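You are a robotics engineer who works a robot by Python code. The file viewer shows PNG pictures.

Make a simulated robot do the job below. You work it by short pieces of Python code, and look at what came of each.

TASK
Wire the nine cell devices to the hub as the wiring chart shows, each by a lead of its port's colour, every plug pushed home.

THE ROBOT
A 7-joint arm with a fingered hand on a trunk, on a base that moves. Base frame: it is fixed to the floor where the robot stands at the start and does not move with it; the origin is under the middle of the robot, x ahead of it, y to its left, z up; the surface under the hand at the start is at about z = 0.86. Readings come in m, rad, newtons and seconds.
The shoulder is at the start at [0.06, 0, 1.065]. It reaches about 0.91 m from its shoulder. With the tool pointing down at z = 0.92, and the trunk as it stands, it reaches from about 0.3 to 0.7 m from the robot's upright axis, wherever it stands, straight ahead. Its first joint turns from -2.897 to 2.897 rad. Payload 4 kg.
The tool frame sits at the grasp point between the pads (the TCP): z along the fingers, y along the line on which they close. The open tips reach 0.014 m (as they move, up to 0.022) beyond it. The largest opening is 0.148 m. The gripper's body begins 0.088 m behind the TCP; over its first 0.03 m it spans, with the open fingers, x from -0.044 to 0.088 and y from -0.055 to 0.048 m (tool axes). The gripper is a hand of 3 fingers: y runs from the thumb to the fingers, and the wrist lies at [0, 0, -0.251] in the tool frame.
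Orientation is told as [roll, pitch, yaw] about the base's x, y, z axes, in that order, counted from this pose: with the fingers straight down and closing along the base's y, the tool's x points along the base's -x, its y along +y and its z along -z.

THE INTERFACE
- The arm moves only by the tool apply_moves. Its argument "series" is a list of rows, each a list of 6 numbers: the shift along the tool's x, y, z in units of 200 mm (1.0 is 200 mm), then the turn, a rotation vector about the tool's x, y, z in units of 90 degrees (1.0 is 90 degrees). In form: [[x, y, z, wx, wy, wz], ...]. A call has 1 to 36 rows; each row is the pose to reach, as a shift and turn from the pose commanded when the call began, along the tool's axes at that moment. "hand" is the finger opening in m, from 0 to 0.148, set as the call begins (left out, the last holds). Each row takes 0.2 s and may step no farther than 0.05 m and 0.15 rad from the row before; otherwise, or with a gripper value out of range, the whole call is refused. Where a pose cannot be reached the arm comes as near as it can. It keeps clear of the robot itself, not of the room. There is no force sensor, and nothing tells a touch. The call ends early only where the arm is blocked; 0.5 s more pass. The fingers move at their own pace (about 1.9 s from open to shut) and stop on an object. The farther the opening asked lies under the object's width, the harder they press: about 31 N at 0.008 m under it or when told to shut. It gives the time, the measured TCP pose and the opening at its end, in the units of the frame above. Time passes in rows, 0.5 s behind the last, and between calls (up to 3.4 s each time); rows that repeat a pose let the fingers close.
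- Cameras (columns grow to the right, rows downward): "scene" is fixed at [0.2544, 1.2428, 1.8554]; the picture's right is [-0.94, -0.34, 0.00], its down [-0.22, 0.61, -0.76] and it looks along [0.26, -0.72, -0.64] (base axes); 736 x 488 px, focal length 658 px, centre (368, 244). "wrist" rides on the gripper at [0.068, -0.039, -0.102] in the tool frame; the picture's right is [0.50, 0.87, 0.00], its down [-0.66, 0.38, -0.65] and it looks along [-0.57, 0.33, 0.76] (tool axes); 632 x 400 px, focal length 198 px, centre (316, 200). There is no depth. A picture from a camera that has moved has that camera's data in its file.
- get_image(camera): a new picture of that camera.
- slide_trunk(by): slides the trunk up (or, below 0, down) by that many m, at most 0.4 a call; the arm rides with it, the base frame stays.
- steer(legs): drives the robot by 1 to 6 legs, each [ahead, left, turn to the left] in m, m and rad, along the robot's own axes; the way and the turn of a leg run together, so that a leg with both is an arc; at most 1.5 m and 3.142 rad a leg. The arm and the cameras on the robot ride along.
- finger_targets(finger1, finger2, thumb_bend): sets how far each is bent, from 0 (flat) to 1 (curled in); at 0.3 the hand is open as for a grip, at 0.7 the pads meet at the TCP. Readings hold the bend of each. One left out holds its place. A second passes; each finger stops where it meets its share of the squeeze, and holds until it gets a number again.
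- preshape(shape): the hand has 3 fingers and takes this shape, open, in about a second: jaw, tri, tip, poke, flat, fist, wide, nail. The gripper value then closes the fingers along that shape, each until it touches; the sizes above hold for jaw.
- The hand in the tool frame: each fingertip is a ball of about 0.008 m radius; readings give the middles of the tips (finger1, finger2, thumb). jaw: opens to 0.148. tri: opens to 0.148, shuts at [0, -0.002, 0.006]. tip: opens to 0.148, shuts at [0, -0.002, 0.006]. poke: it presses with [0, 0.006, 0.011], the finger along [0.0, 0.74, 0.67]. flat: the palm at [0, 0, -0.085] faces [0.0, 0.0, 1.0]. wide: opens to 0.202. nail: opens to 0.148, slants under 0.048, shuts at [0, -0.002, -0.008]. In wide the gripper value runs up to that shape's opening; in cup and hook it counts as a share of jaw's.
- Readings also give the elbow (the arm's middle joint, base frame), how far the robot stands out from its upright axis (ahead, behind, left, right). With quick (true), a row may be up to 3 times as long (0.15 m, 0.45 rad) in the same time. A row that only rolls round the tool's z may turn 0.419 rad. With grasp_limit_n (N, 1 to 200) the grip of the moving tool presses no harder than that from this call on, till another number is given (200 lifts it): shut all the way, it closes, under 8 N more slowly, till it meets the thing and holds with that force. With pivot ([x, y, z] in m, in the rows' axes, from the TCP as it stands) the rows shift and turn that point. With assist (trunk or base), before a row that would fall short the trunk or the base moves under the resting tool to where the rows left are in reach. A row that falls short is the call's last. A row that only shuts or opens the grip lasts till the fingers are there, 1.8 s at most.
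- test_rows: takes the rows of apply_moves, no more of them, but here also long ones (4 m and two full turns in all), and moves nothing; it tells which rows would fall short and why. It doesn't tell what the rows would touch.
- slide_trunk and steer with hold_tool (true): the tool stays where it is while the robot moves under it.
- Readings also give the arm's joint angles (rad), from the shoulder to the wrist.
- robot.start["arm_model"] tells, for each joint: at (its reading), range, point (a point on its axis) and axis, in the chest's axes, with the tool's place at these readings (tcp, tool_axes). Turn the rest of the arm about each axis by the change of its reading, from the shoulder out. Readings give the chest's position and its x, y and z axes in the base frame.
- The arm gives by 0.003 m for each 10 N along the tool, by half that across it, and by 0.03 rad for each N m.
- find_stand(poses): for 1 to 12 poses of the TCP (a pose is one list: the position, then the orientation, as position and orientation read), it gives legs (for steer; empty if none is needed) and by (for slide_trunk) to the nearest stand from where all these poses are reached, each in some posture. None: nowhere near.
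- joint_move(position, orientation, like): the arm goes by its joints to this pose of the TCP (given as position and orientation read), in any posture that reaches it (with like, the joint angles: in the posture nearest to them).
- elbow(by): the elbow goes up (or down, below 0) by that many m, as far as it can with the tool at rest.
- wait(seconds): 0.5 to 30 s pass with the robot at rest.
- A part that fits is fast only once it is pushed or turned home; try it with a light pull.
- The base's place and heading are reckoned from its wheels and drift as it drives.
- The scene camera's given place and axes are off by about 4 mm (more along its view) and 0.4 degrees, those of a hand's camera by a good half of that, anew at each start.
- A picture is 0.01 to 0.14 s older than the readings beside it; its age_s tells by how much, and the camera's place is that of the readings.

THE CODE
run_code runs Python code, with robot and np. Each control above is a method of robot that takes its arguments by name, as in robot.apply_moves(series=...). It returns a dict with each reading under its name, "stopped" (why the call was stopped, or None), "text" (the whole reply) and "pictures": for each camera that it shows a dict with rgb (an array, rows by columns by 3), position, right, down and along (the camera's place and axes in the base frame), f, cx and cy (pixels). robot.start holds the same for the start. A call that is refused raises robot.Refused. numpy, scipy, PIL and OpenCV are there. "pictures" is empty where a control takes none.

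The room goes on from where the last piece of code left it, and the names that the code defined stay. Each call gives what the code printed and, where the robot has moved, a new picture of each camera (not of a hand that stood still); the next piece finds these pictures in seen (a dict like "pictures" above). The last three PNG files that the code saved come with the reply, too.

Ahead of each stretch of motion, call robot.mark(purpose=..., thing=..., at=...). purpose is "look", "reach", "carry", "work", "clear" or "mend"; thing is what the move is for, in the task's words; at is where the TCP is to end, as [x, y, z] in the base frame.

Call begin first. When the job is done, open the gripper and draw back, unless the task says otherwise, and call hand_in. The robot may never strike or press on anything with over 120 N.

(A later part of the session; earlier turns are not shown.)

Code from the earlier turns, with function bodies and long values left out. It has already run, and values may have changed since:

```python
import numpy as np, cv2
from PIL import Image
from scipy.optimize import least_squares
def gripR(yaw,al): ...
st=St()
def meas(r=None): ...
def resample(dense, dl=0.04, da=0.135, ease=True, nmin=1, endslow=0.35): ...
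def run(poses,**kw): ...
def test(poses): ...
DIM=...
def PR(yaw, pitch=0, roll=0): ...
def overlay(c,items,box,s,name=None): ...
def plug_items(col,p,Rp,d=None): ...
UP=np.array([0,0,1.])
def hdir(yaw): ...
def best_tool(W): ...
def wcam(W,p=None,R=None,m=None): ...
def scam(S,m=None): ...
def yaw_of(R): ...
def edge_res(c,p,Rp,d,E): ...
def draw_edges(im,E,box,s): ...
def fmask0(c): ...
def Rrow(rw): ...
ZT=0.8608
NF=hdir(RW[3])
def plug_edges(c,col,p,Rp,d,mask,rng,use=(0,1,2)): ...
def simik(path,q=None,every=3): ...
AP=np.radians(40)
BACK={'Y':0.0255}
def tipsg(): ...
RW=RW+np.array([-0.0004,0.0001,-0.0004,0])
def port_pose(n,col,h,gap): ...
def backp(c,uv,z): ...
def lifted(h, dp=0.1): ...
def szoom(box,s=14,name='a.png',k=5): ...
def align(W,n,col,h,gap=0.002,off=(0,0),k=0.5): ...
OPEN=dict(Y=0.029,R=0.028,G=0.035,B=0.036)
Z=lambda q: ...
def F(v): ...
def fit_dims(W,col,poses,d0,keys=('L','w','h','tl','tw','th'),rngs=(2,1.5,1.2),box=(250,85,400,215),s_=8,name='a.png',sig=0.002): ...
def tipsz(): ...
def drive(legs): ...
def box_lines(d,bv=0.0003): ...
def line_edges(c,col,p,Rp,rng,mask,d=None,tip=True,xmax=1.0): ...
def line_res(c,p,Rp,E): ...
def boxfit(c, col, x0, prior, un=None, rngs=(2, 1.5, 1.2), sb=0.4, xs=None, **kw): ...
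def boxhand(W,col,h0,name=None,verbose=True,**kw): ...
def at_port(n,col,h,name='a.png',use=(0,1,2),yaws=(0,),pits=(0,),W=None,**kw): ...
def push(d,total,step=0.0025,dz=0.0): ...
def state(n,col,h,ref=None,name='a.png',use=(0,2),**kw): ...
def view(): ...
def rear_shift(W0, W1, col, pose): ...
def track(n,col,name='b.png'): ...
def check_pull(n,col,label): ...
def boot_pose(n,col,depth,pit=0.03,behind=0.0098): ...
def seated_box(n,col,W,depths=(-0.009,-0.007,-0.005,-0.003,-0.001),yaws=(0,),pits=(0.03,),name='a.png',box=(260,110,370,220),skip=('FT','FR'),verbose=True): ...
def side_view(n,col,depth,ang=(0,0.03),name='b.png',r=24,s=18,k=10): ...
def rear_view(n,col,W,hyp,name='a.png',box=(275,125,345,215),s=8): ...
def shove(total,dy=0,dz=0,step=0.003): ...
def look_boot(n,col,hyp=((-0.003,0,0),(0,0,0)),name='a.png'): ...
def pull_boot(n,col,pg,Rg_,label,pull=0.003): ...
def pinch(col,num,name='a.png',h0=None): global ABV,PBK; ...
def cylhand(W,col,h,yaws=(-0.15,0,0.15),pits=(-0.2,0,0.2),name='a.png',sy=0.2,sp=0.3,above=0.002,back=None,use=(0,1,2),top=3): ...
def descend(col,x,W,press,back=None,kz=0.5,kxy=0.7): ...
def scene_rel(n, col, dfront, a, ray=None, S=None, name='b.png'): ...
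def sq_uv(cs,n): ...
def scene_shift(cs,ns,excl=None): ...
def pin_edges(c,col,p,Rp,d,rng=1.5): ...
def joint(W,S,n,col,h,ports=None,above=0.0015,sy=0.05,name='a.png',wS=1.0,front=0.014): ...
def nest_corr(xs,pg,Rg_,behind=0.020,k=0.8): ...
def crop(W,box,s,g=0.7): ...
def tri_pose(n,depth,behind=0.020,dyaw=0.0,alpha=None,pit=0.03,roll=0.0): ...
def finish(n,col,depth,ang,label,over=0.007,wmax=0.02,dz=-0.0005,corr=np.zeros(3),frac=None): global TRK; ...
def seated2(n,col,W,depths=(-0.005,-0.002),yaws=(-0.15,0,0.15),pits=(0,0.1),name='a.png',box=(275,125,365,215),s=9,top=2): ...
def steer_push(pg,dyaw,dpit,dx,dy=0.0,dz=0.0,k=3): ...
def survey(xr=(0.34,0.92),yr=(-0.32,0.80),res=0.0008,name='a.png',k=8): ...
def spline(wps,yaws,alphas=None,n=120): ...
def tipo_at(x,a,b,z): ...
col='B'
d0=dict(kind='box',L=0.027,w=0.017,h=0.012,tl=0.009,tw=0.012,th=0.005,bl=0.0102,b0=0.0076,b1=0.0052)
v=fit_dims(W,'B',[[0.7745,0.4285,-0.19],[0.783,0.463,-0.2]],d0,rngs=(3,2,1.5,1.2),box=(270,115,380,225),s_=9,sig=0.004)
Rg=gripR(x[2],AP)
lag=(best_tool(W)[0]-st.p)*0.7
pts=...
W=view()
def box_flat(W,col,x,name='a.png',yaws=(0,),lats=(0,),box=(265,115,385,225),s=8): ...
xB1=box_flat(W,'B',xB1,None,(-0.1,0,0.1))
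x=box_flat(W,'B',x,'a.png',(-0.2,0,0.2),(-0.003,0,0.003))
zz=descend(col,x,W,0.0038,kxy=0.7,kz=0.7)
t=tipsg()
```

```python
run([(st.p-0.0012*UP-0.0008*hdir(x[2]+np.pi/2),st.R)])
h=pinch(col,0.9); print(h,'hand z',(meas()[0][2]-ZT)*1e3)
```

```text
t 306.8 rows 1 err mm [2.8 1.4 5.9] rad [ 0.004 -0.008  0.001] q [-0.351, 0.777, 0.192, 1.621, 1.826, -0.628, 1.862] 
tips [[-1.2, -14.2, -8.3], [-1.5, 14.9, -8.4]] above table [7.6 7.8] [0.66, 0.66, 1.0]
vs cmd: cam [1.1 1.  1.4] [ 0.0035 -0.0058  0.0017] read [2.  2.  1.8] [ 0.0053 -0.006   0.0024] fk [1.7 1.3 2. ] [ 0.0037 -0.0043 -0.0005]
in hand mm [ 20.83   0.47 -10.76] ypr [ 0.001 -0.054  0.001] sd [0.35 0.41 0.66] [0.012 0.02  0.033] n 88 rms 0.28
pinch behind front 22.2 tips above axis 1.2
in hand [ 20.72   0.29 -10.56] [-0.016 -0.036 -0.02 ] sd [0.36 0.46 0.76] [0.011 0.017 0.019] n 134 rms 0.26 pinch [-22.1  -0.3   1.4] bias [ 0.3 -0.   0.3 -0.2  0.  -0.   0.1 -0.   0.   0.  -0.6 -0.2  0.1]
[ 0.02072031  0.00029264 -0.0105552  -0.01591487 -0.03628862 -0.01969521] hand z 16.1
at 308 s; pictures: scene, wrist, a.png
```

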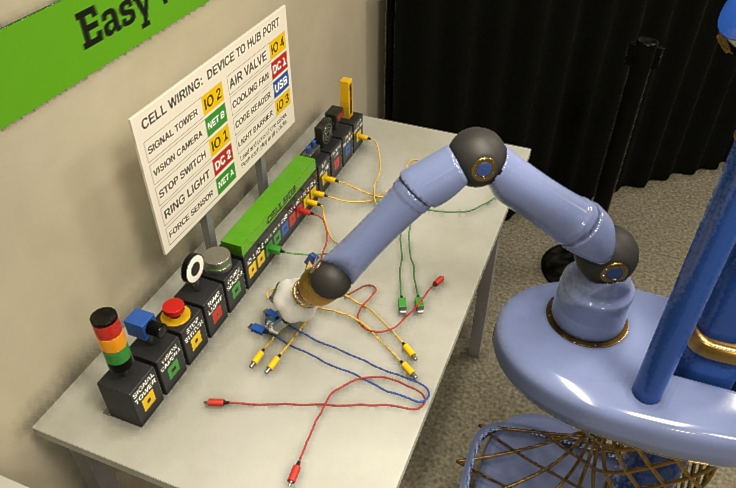

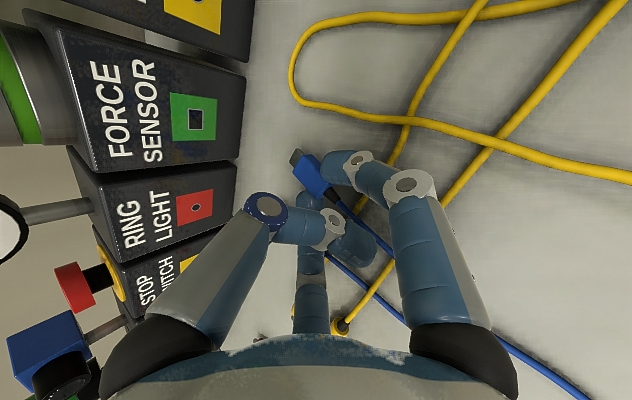

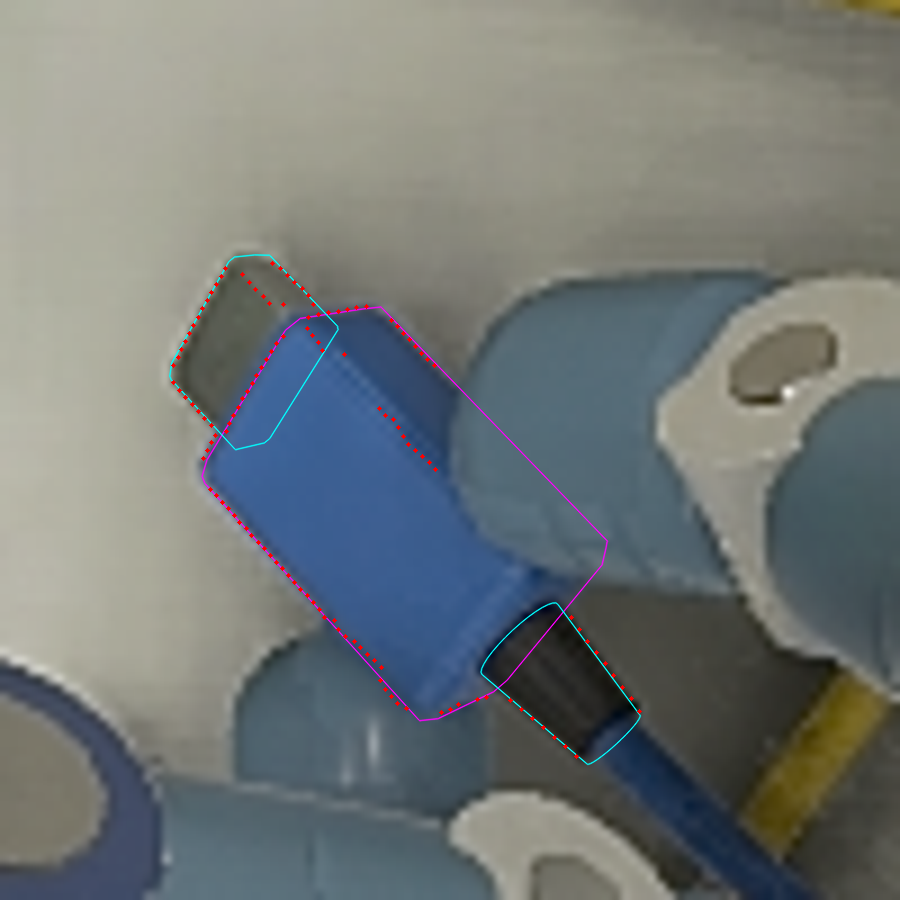

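```python
n='USB'; hl=lifted(h,0.03); p1,R1=port_pose(n,col,hl,0.012)
robot.mark(purpose='carry',thing='blue plug to USB',at=p1.tolist())
run([(st.p+0.008*UP,st.R),(st.p+0.03*UP-0.004*hdir(x[2]),st.R)]); tipsz(); W=view(); h2,E=boxhand(W,col,h,name='a.png')
t=tipsg()
if abs(t[0,1]-t[1,1])<0.031 and len(E)>60:
    h=h2; p1,R1=port_pose(n,col,lifted(h,0.02),0.012); y1=yaw_of(R1)
    path=resample(spline([[0.725,0.40,0.97],[0.715,0.30,1.01],[0.745,0.215,0.96],p1-0.012*NF+0.006*UP,p1],[-0.40,-0.5,-0.3,y1,y1],[None,None,R1,R1,R1]),endslow=0.25)
    r=test(path); simik(path,every=3)
```

```text
t 308.5 rows 2 err mm [-0.1  0.8  0.5] rad [ 0.002 -0.005  0.001] q [-0.333, 0.717, 0.223, 1.639, 1.883, -0.658, 1.796] 
tips [[0.5, -12.1, -8.3], [-2.4, 16.3, -11.5]] above table [36.5 33.3] [0.67, 0.64, 1.0]
in hand [ 21.21   5.77 -14.25] [ 0.19  -0.113 -0.172] sd [0.33 0.44 0.73] [0.01  0.014 0.018] n 135 rms 0.36 pinch [-22.8   0.3   1.9] bias [ 0.5 -0.8  0.2 -0.4 -0.1  0.3 -0.   0.  -0.   0.4  0.   0.3  0.1]
every row is in reach
fingertips at the last pose, as now bent (base frame): [[0.794, 0.182, 0.903], [0.797, 0.211, 0.905], [0.749, 0.201, 0.923]]
0 [-0.32  0.67  0.24  1.66  1.92 -0.69  1.76] 0.0
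3 [-0.19  0.44  0.27  1.77  2.09 -0.74  1.61] 0.0
6 [ 0.06  0.38  0.18  1.94  2.   -0.3   1.52] 0.0
9 [0.15 0.62 0.06 1.79 1.87 0.03 1.46] 0.0
10 [ 0.19  0.65  0.12  1.76  1.86 -0.    1.45] 0.0
at 309 s; pictures: scene, wrist, a.png
```

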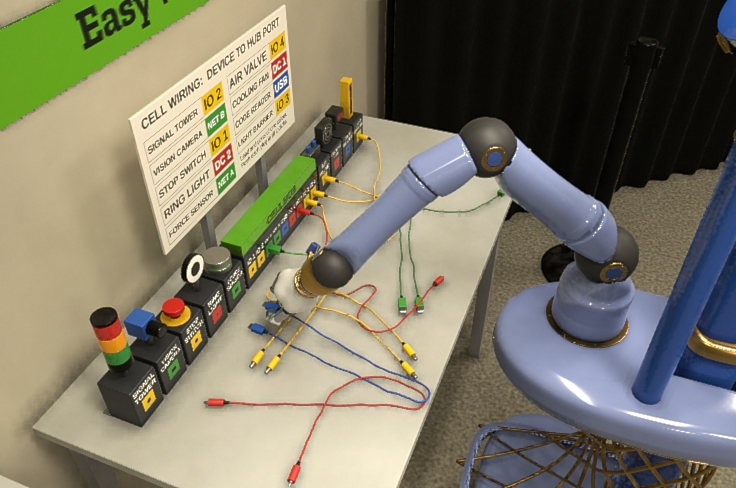

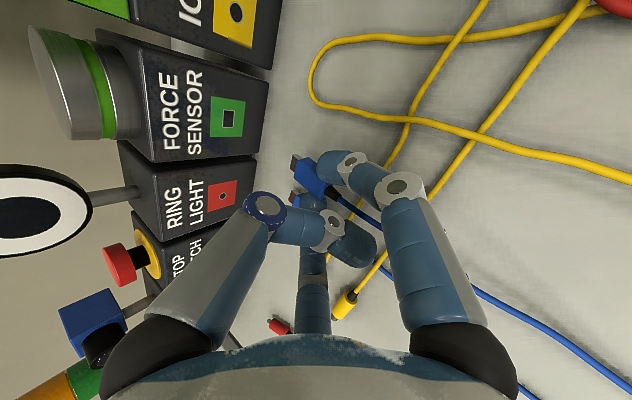

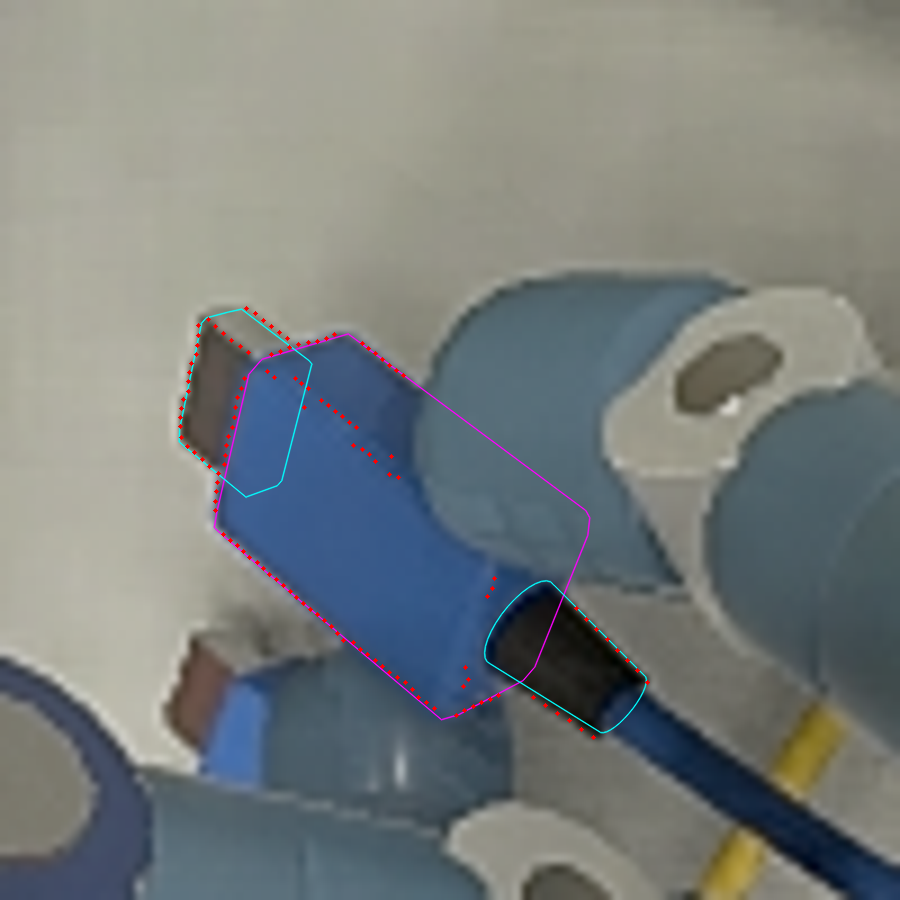

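```python
path=resample(spline([[0.725,0.40,0.955],[0.72,0.30,0.985],[0.745,0.218,0.95],p1-0.012*NF+0.006*UP,p1],[-0.38,-0.45,-0.3,y1,y1],[None,None,R1,R1,R1]),dl=0.033,endslow=0.25)
run(path); tipsz(); W,h,d,a,xp=at_port(n,col,h,yaws=(-0.1,0,0.1),pits=(-0.1,0,0.1))
```

```text
t 311.8 rows 12 err mm [-0.2  0.5  1.6] rad [-0.    -0.002  0.   ] q [-0.079, 0.658, -0.232, 1.752, 1.607, 0.166, 1.843] 
tips [[2.5, -11.6, -8.7], [-1.2, 17.4, -11.2]] above table [42.9 45.6] [0.67, 0.64, 1.0]
vs cmd: cam [ 0.5 -1.1  2.9] [ 0.0011 -0.0012 -0.0025] read [-0.2  0.5  1.6] [-0.0005 -0.0016  0.0004] fk [1.3 0.7 1.6] [ 0.0021 -0.0012 -0.0001]
in hand 55.3 68 [ 22.4   4.8 -13.1] [ 0.123 -0.063 -0.059]
in hand 54.9 68 [ 22.5   4.7 -12.8] [ 0.11  -0.04  -0.042]
in hand [ 22.47   5.12 -13.12] [ 0.128 -0.051 -0.143] sd [0.32 0.43 0.69] [0.01  0.014 0.024] n 118 rms 0.25 pinch [-22.    0.3   2.1] bias [ 0.3 -0.5 -0.2  0.  -0.1  0.1 -0.   0.   0.   0.   0.   0.  -0.1]
port USB [0.8368 0.1939 0.9009] rot [-0.0003  0.0014  0.0001] sq 0.03009 sd [0.12 0.06 0.14 1.99 2.73 1.92 0.05] n {'IO2': 0, 'NETA': 0, 'NETB': 21, 'USB': 31, 'DC1': 36, 'DC2': 12, 'IO3': 0} rms px 0.13
tip vs hole mm (in,left,up) [-9.73 -0.99  3.03] body front [-18.6   -0.37   2.74] yaw,pitch,roll [-0.07   0.033  0.035]
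at 313 s; pictures: scene, wrist, a.png
```

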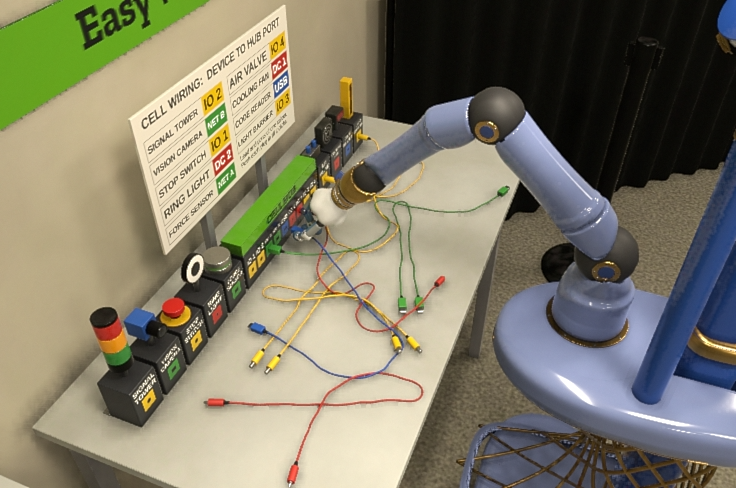

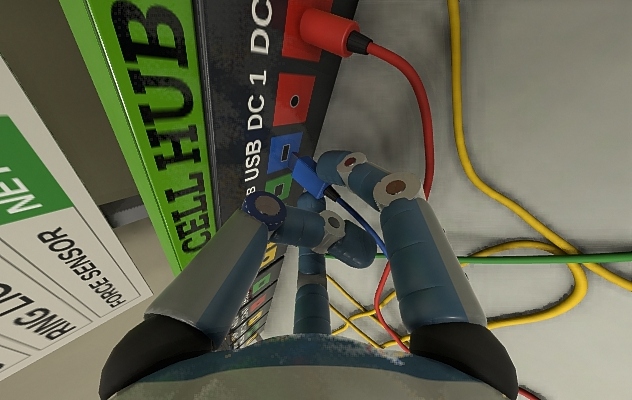

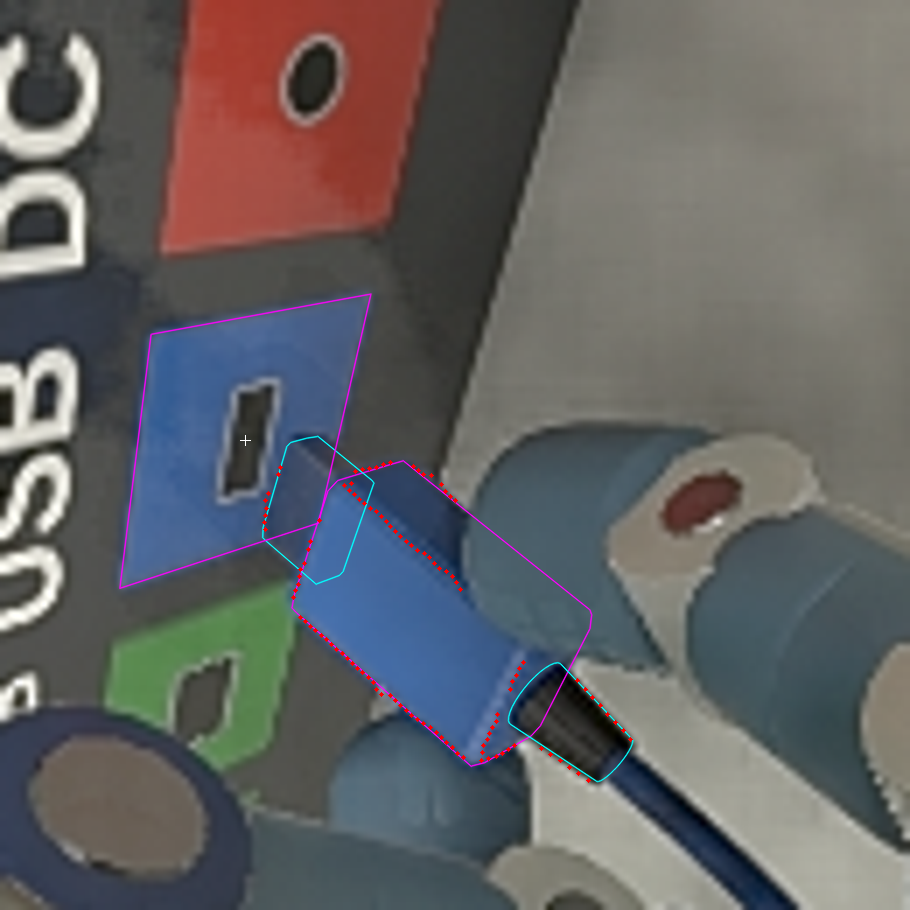

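```python
robot.mark(purpose='work',thing='put the blue plug into USB',at=(st.p+NF*0.014).tolist())
align(W,n,col,h,gap=0.0022); tipsz()
W,h,d,a,xp=at_port(n,col,h)
S=survey((0.36,0.88),(0.05,0.82),0.0006,'b.png')
```

```text
t 315.1 rows 3 err mm [2.  1.2 1.2] rad [ 0.004 -0.004 -0.003] q [-0.12, 0.695, -0.309, 1.688, 1.347, 0.244, 2.063] 
tips [[2.5, -11.6, -8.7], [-1.2, 17.4, -11.2]] above table [41.7 43.5] [0.67, 0.64, 1.0]
vs cmd: cam [ 1.2 -0.3  0.8] [ 0.0048 -0.0061 -0.0051] read [2.  1.2 1.2] [ 0.0044 -0.0039 -0.0032] fk [0.9 0.6 0.2] [ 0.0057 -0.0047 -0.0049]
in hand [ 22.63   4.42 -12.38] [ 0.092 -0.009 -0.143] sd [0.31 0.45 0.74] [0.011 0.017 0.026] n 127 rms 0.26 pinch [-22.    0.2   2.3] bias [ 0.2 -0.5  0.1  0.2  0.1 -0.1 -0.2  0.  -0.   0.4  0.9  0.  -0.9]
port USB [0.8378 0.1928 0.9004] rot [-0.0009  0.0034 -0.0018] sq 0.03008 sd [0.1  0.06 0.15 2.17 2.69 1.76 0.05] n {'IO2': 0, 'NETA': 0, 'NETB': 18, 'USB': 24, 'DC1': 36, 'DC2': 15, 'IO3': 0} rms px 0.12
tip vs hole mm (in,left,up) [-1.77  0.57  1.58] body front [-10.65   0.96   1.21] yaw,pitch,roll [-0.043  0.042  0.007]
at 318 s; pictures: scene, wrist, a.png, b.png
```

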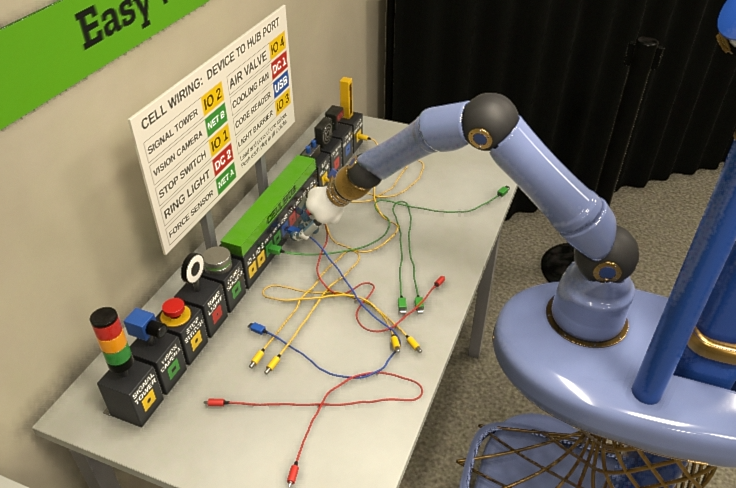

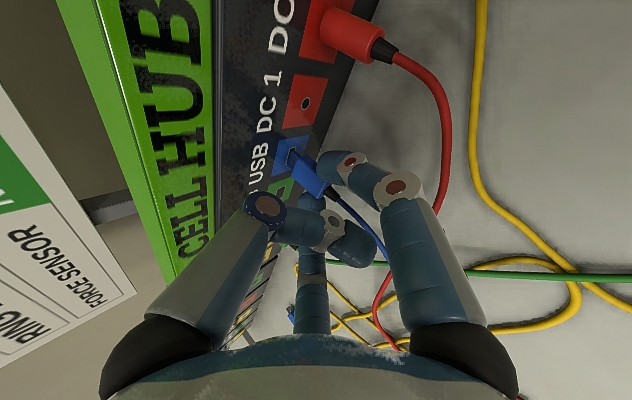

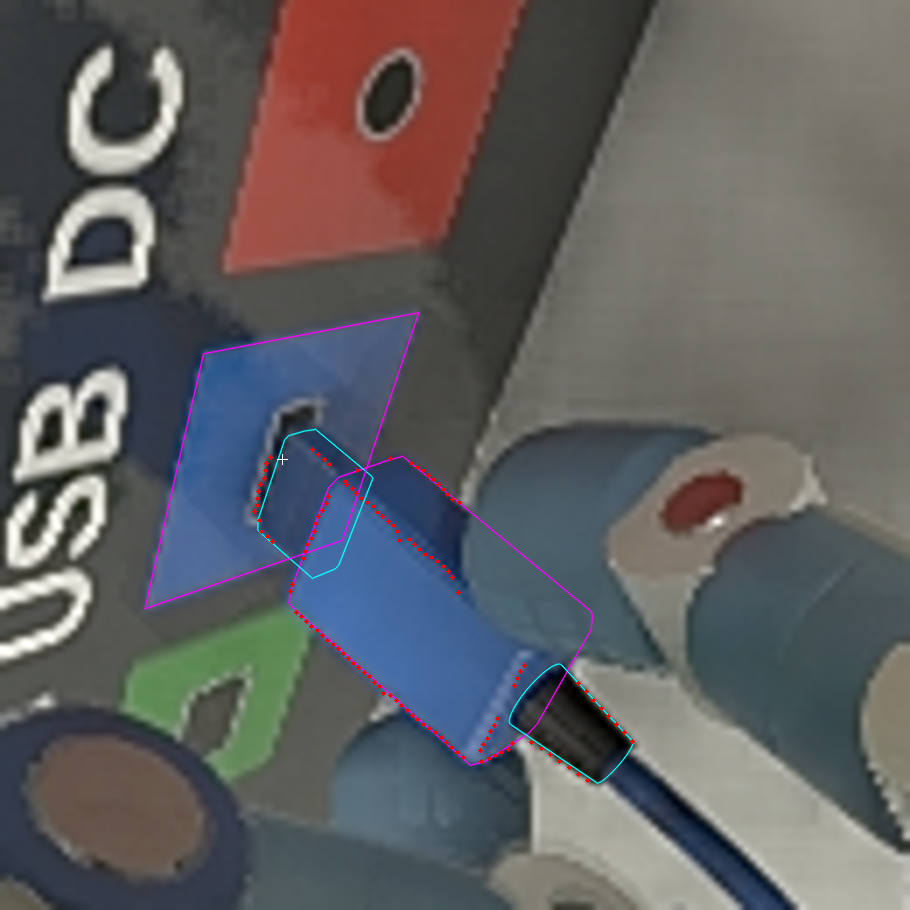

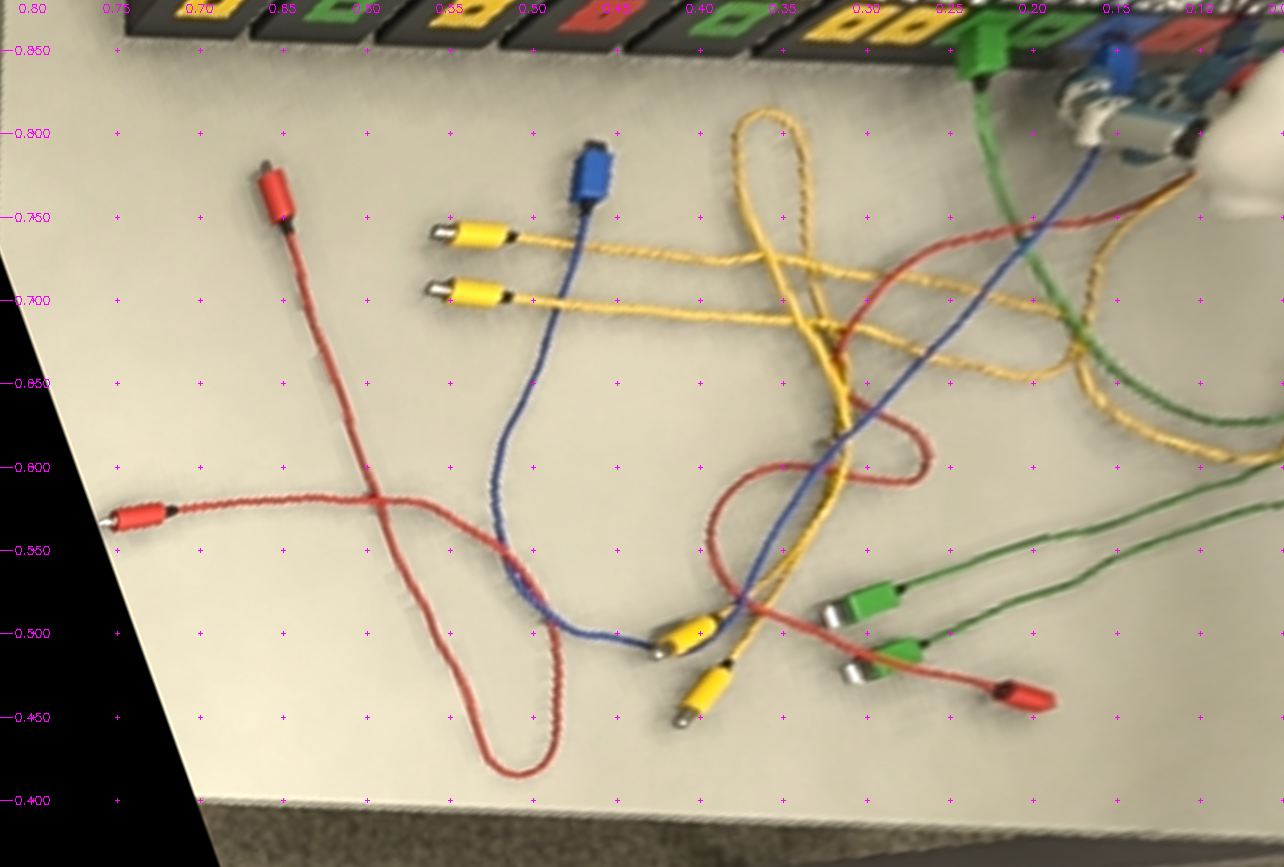

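```python
d=np.array([-0.0018,0.0011,0.0011]); h=0.5*(h+np.array([0.02247,0.00512,-0.01312,0.128,-0.051,-0.143]))
v_=Rrow(RW)@np.array([0.0002,-0.0012,-0.0012]); p0=st.p+v_
run([(p0,st.R)]+[(p0+NF*s_,st.R) for s_ in(0.002,0.0045,0.007)])
W,h2,d,a=state(n,col,h+[-.001,0,0,0,0,0])
```

```text
t 318.9 rows 4 err mm [-1.   1.5  2. ] rad [ 0.007 -0.005 -0.001] q [-0.127, 0.71, -0.323, 1.663, 1.328, 0.26, 2.091] 
in hand [ 21.09   4.64 -13.34] [ 0.104 -0.026 -0.121] sd [0.31 0.49 0.8 ] [0.012 0.018 0.026] n 113 rms 0.19 pinch [-21.6  -0.3   2.4] bias [ 0.3 -0.2  0.1 -0.   0.2 -0.1  0.2  0.   0.   0.4  0.   0.   0. ]
hand vs port [-29.83  -3.24  10.88] minus command [-1.22  2.28  1.79] tips [[1.2, -11.8, -9.1], [-2.0, 16.6, -11.6]] [0.67, 0.63, 0.99]
tip vs hole mm (in,left,up) [ 1.28  0.24 -0.57] body front [-7.61  0.48 -0.8 ] yaw,pitch,roll [-0.027  0.026  0.03 ]
at 319 s; pictures: scene, wrist, a.png
```

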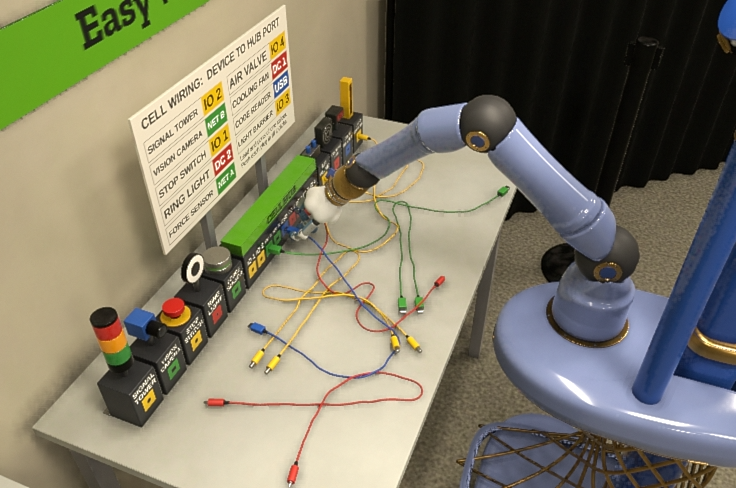

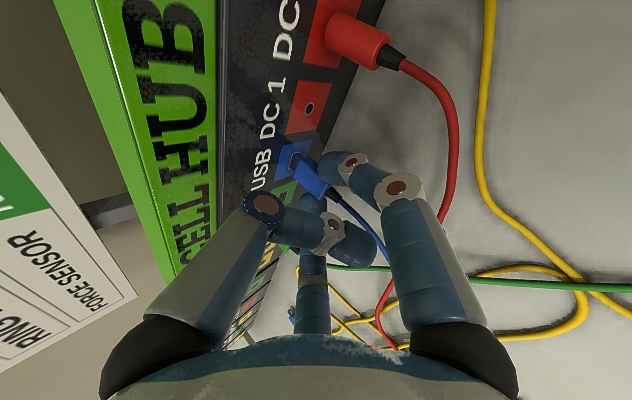

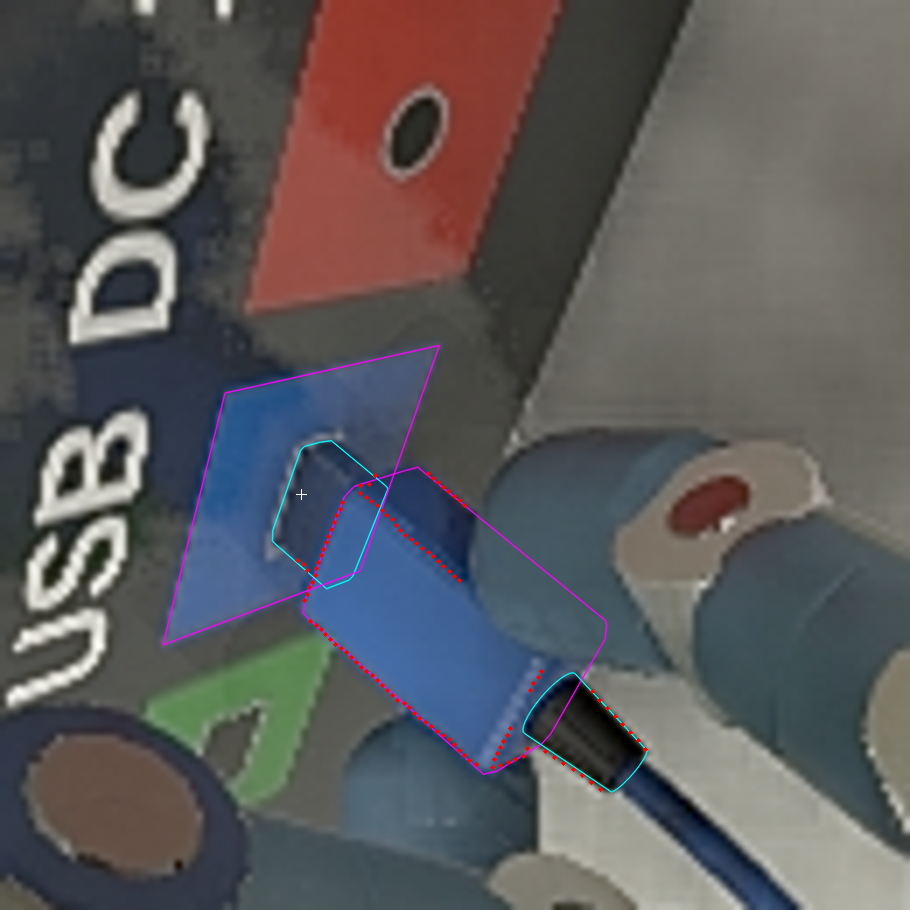

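```python
run([(st.p+NF*s_,st.R) for s_ in(0.002,0.0042)])
W,h2,d,a=state(n,col,h2+[-.001,0,0,0,0,0])
```

```text
t 319.6 rows 2 err mm [ 0.4  0.3 -0. ] rad [ 0.006 -0.006 -0.002] q [-0.136, 0.728, -0.34, 1.637, 1.309, 0.272, 2.121] 
in hand [13.23  0.9  -8.51] [-0.087  0.406 -0.129] sd [0.51 0.97 1.48] [0.043 0.059 0.064] n 49 rms 0.4 pinch [-13.2   0.2   4.1] bias [ 0.1 -0.  -0.  -1.   0.4  0.   0.   0.   0.   0.  -0.1  0.   0. ]
hand vs port [-24.16  -3.89  10.29] minus command [0.25 1.63 1.2 ] tips [[1.0, -10.1, -8.4], [-1.6, 15.8, -11.7]] [0.68, 0.64, 0.99]
tip vs hole mm (in,left,up) [-2.69 -5.88  6.16] body front [-10.47  -3.56   2.5 ] yaw,pitch,roll [-0.29   0.423  0.043]
at 320 s; pictures: scene, wrist, a.png
```

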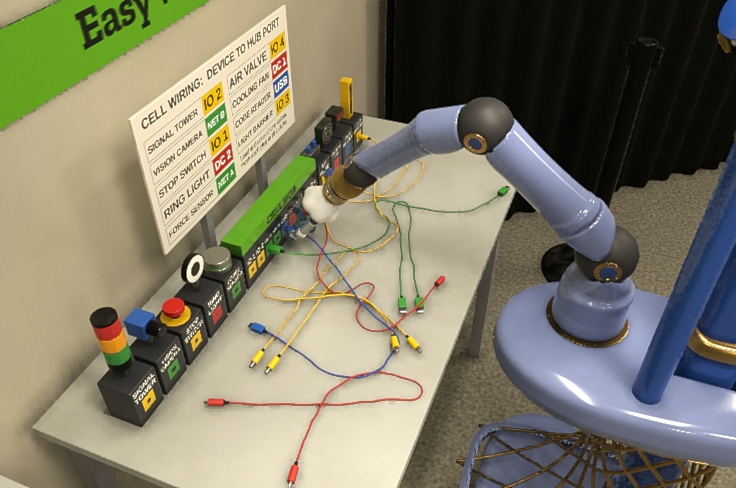

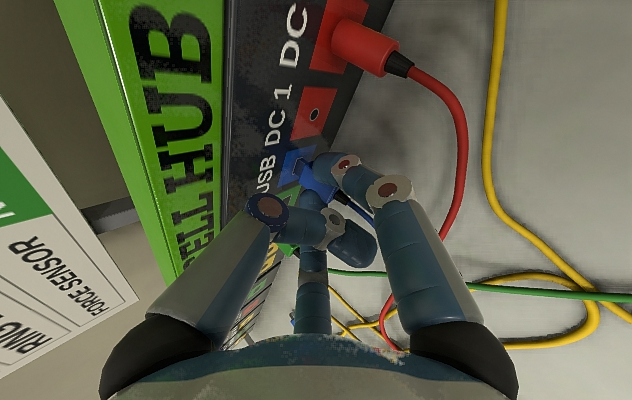

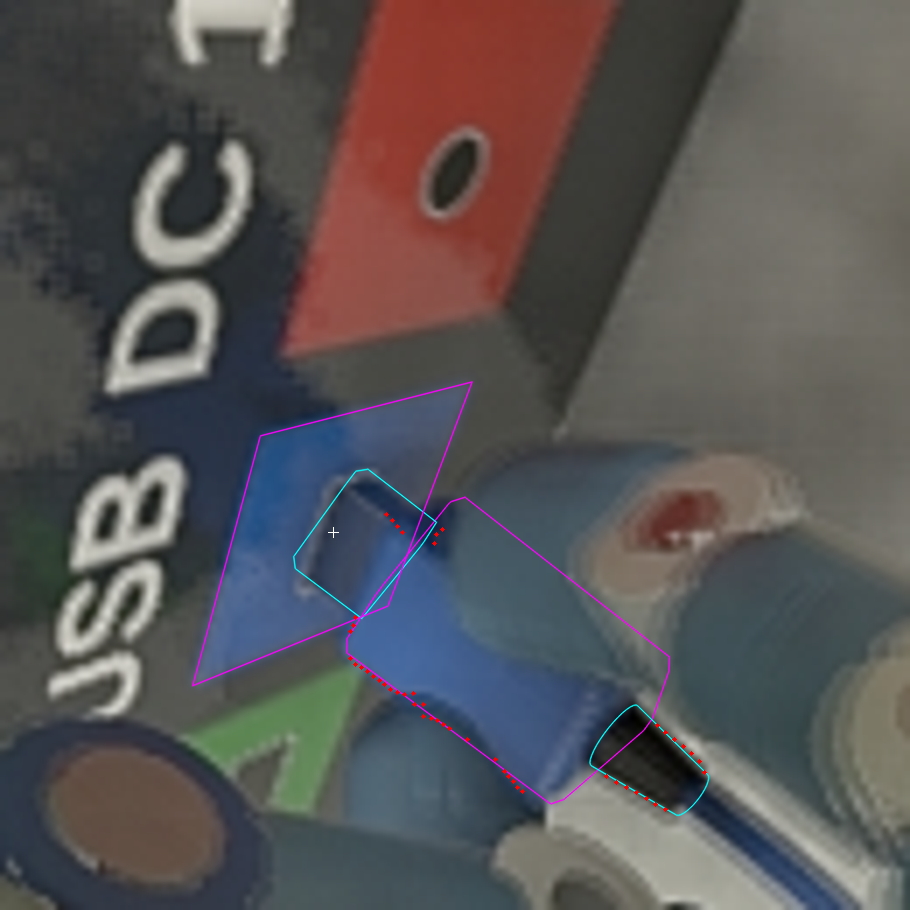

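```python
r=robot.get_image(camera='wrist'); print({k:r[k] for k in r if k in('t','bend','fingertips','position')}); 
if 'fingertips' in r: st.last=r
tipsz(); W=view()
Image.fromarray(crop(W,(260,115,390,235),9)).save('a.png'); S=szoom((270,195,340,255),16,'b.png')
```

```text
{}
tips [[1.0, -10.1, -8.4], [-1.6, 15.8, -11.7]] above table [39.8 40.4] [0.68, 0.64, 0.99]
at 320 s; pictures: a.png, b.png
```

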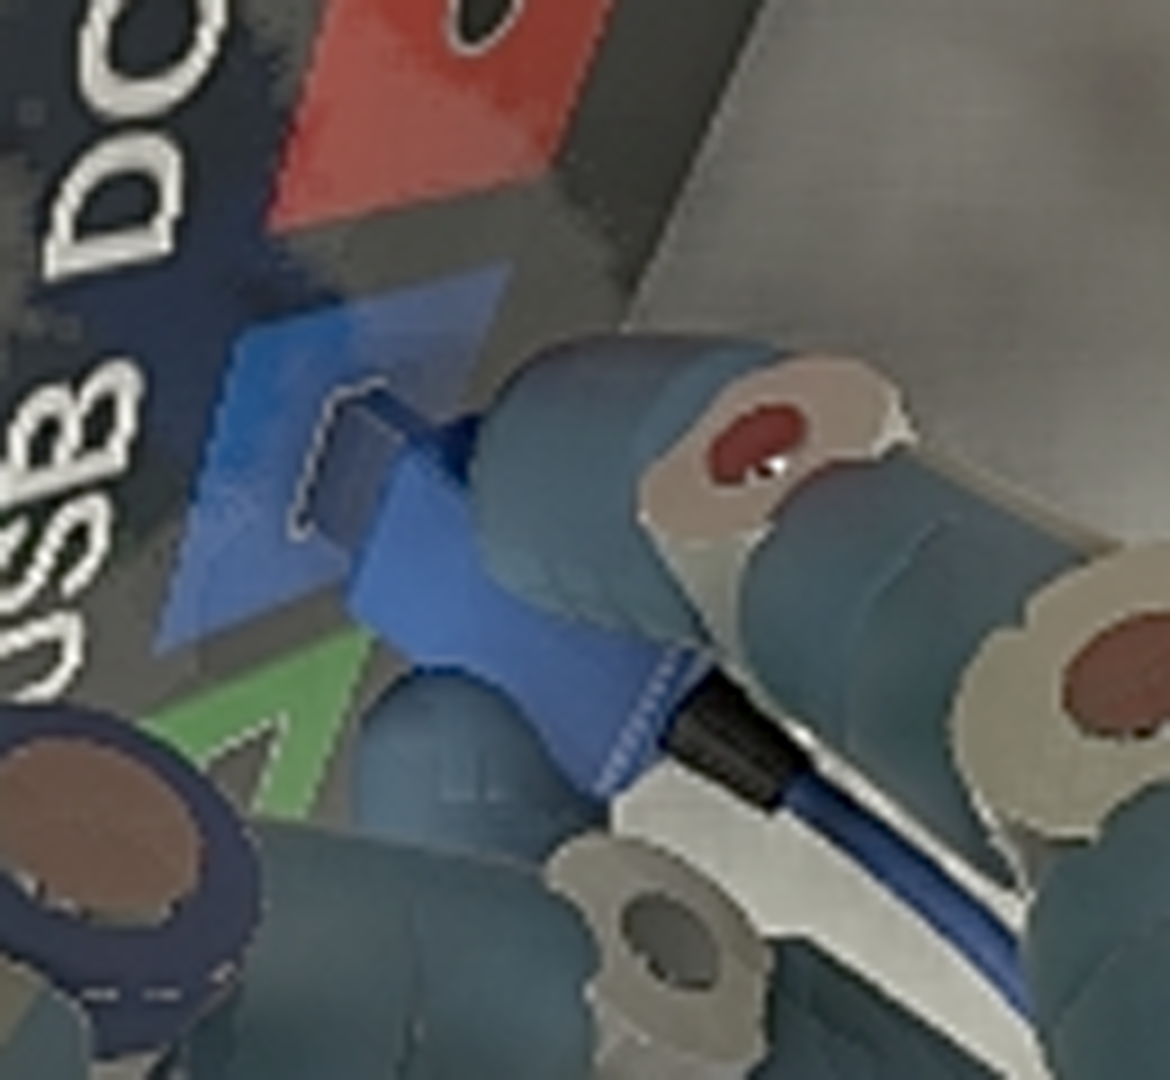

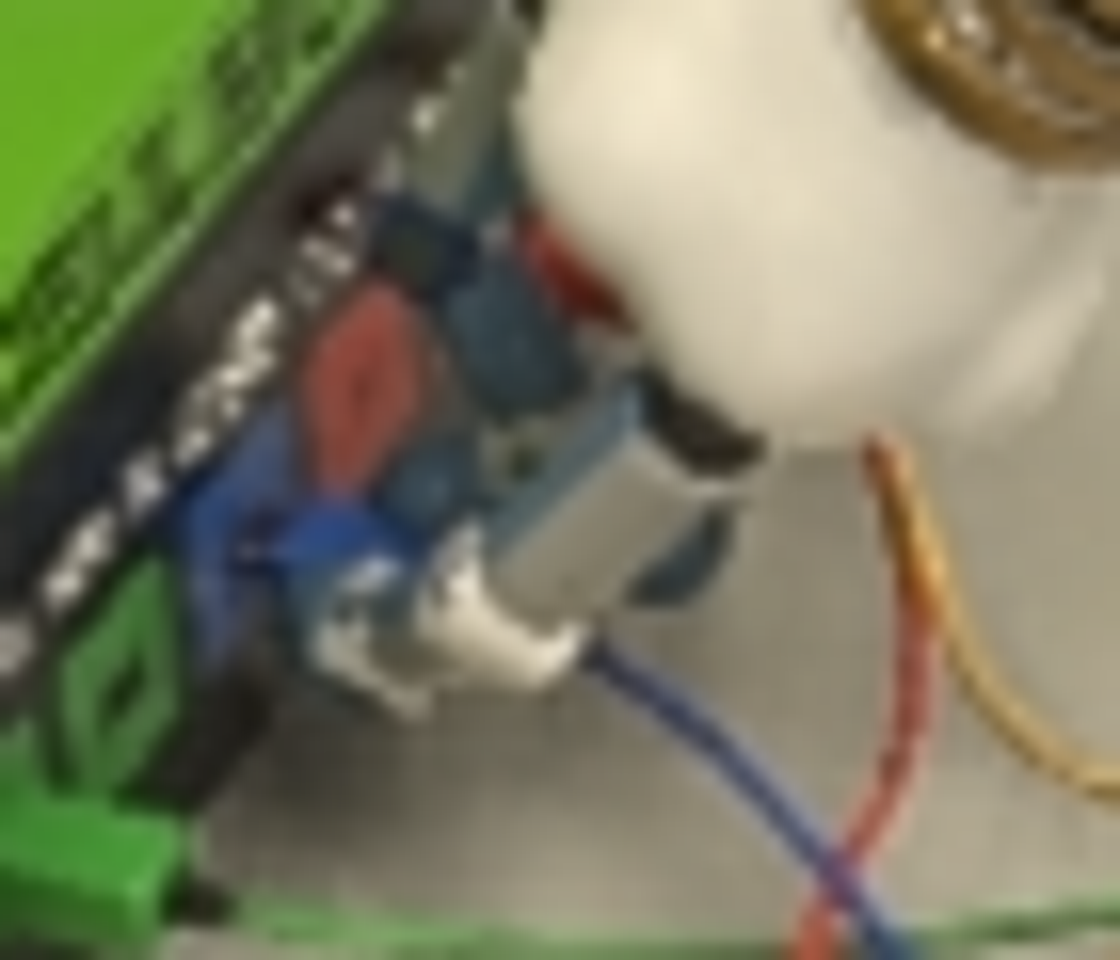

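```python
xs,pg,Rg_=seated2(n,col,W,depths=(-0.008,-0.0065),yaws=(-0.08,0.05),pits=(0.05,0.15,0.25),top=4,box=(275,130,375,220))
```

```text
USB front -7.6 yaw,pitch [-0.028  0.151] sd 0.2 [0.021 0.03 ] n 52 score 39.6
USB front -7.6 yaw,pitch [-0.028  0.151] sd 0.3 [0.022 0.031] n 53 score 39.5
USB front -7.6 yaw,pitch [-0.028  0.152] sd 0.2 [0.021 0.03 ] n 52 score 39.5
USB front -7.6 yaw,pitch [-0.028  0.152] sd 0.2 [0.021 0.03 ] n 52 score 39.2
at 320 s; pictures: a.png
```

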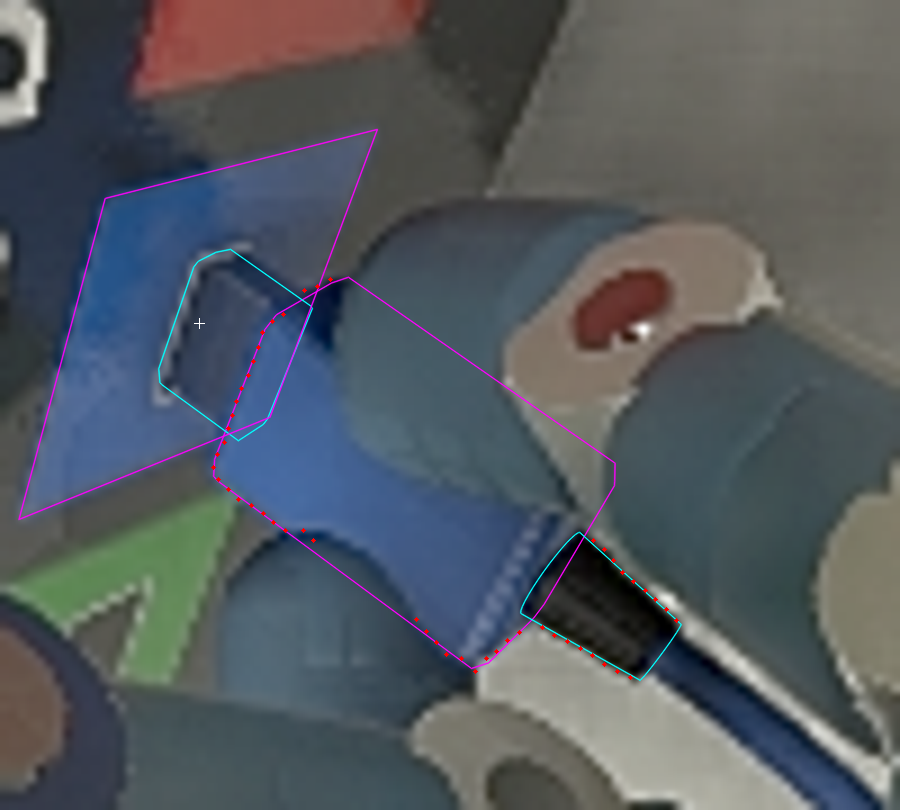

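```python
st.last=robot.finger_targets(finger1=0.622,finger2=0.622); tipsz()
W=view(); xs,pg,Rg_=seated2(n,col,W,depths=(-0.008,-0.0065),yaws=(-0.05,0.05),pits=(0.05,0.15,0.25),top=2,box=(275,130,375,220))
```

```text
tips [[-0.8, -19.3, -12.3], [-1.2, 15.2, -11.2]] above table [34.5 40.8] [0.62, 0.64, 1.0]
Traceback (most recent call last):
  File "code219", line 2, in <module>
    W=view(); xs,pg,Rg_=seated2(n,col,W,depths=(-0.008,-0.0065),yaws=(-0.05,0.05),pits=(0.05,0.15,0.25),top=2,box=(275,130,375,220))
                        ~~~~~~~^^^^^^^^^^^^^^^^^^^^^^^^^^^^^^^^^^^^^^^^^^^^^^^^^^^^^^^^^^^^^^^^^^^^^^^^^^^^^^^^^^^^^^^^^^^^^^^^^^^^^
  File "code189", line 16, in seated2
    sc,x,E,sd=out[0]
              ~~~^^^
IndexError: list index out of range
at 322 s; pictures: scene, wrist
```

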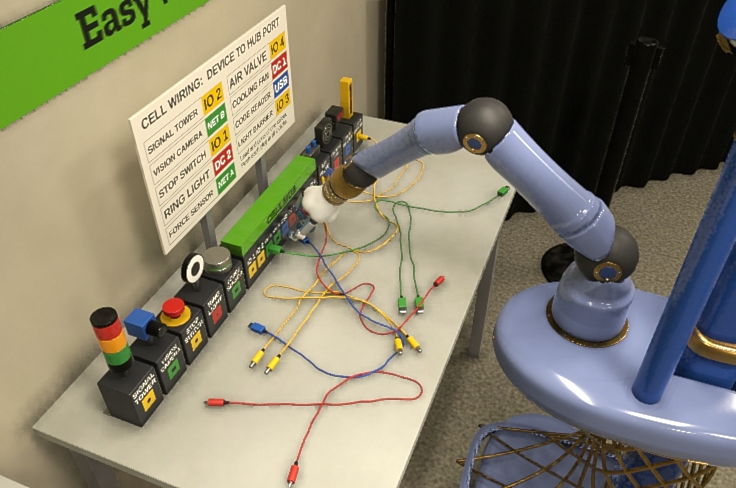

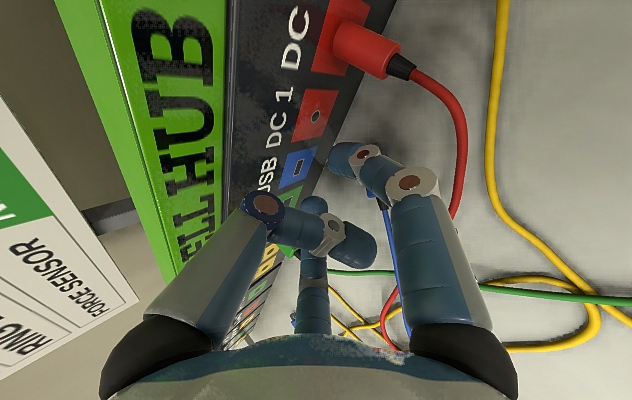

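```python
S=szoom((275,205,345,275),14,'a.png',k=8); W=view(); Image.fromarray(crop(W,(300,120,460,350),5)).save('b.png')
cs=scam(S); print(backp(cs,[[303,238],[310,243],[320,253]],ZT+0.006).round(4), backp(wcam(W),[[372,192],[386,215],[398,270],[408,325]],ZT+0.003).round(4))
print(st.last['fingertips'],st.p)
```

```text
[[0.8039 0.1739 0.8668]
 [0.7809 0.1852 0.8668]
 [0.745  0.2102 0.8668]] [[0.7902 0.1966 0.8638]
 [0.7717 0.2058 0.8638]
 [0.7376 0.2419 0.8638]
 [0.6989 0.2856 0.8638]]
[[0.0193, 0.0082, 0.0092], [-0.0152, 0.0079, 0.0081], [0.0002, 0.0279, -0.0382]] [0.81317508 0.1894784  0.91042458]
at 322 s; pictures: a.png, b.png
```

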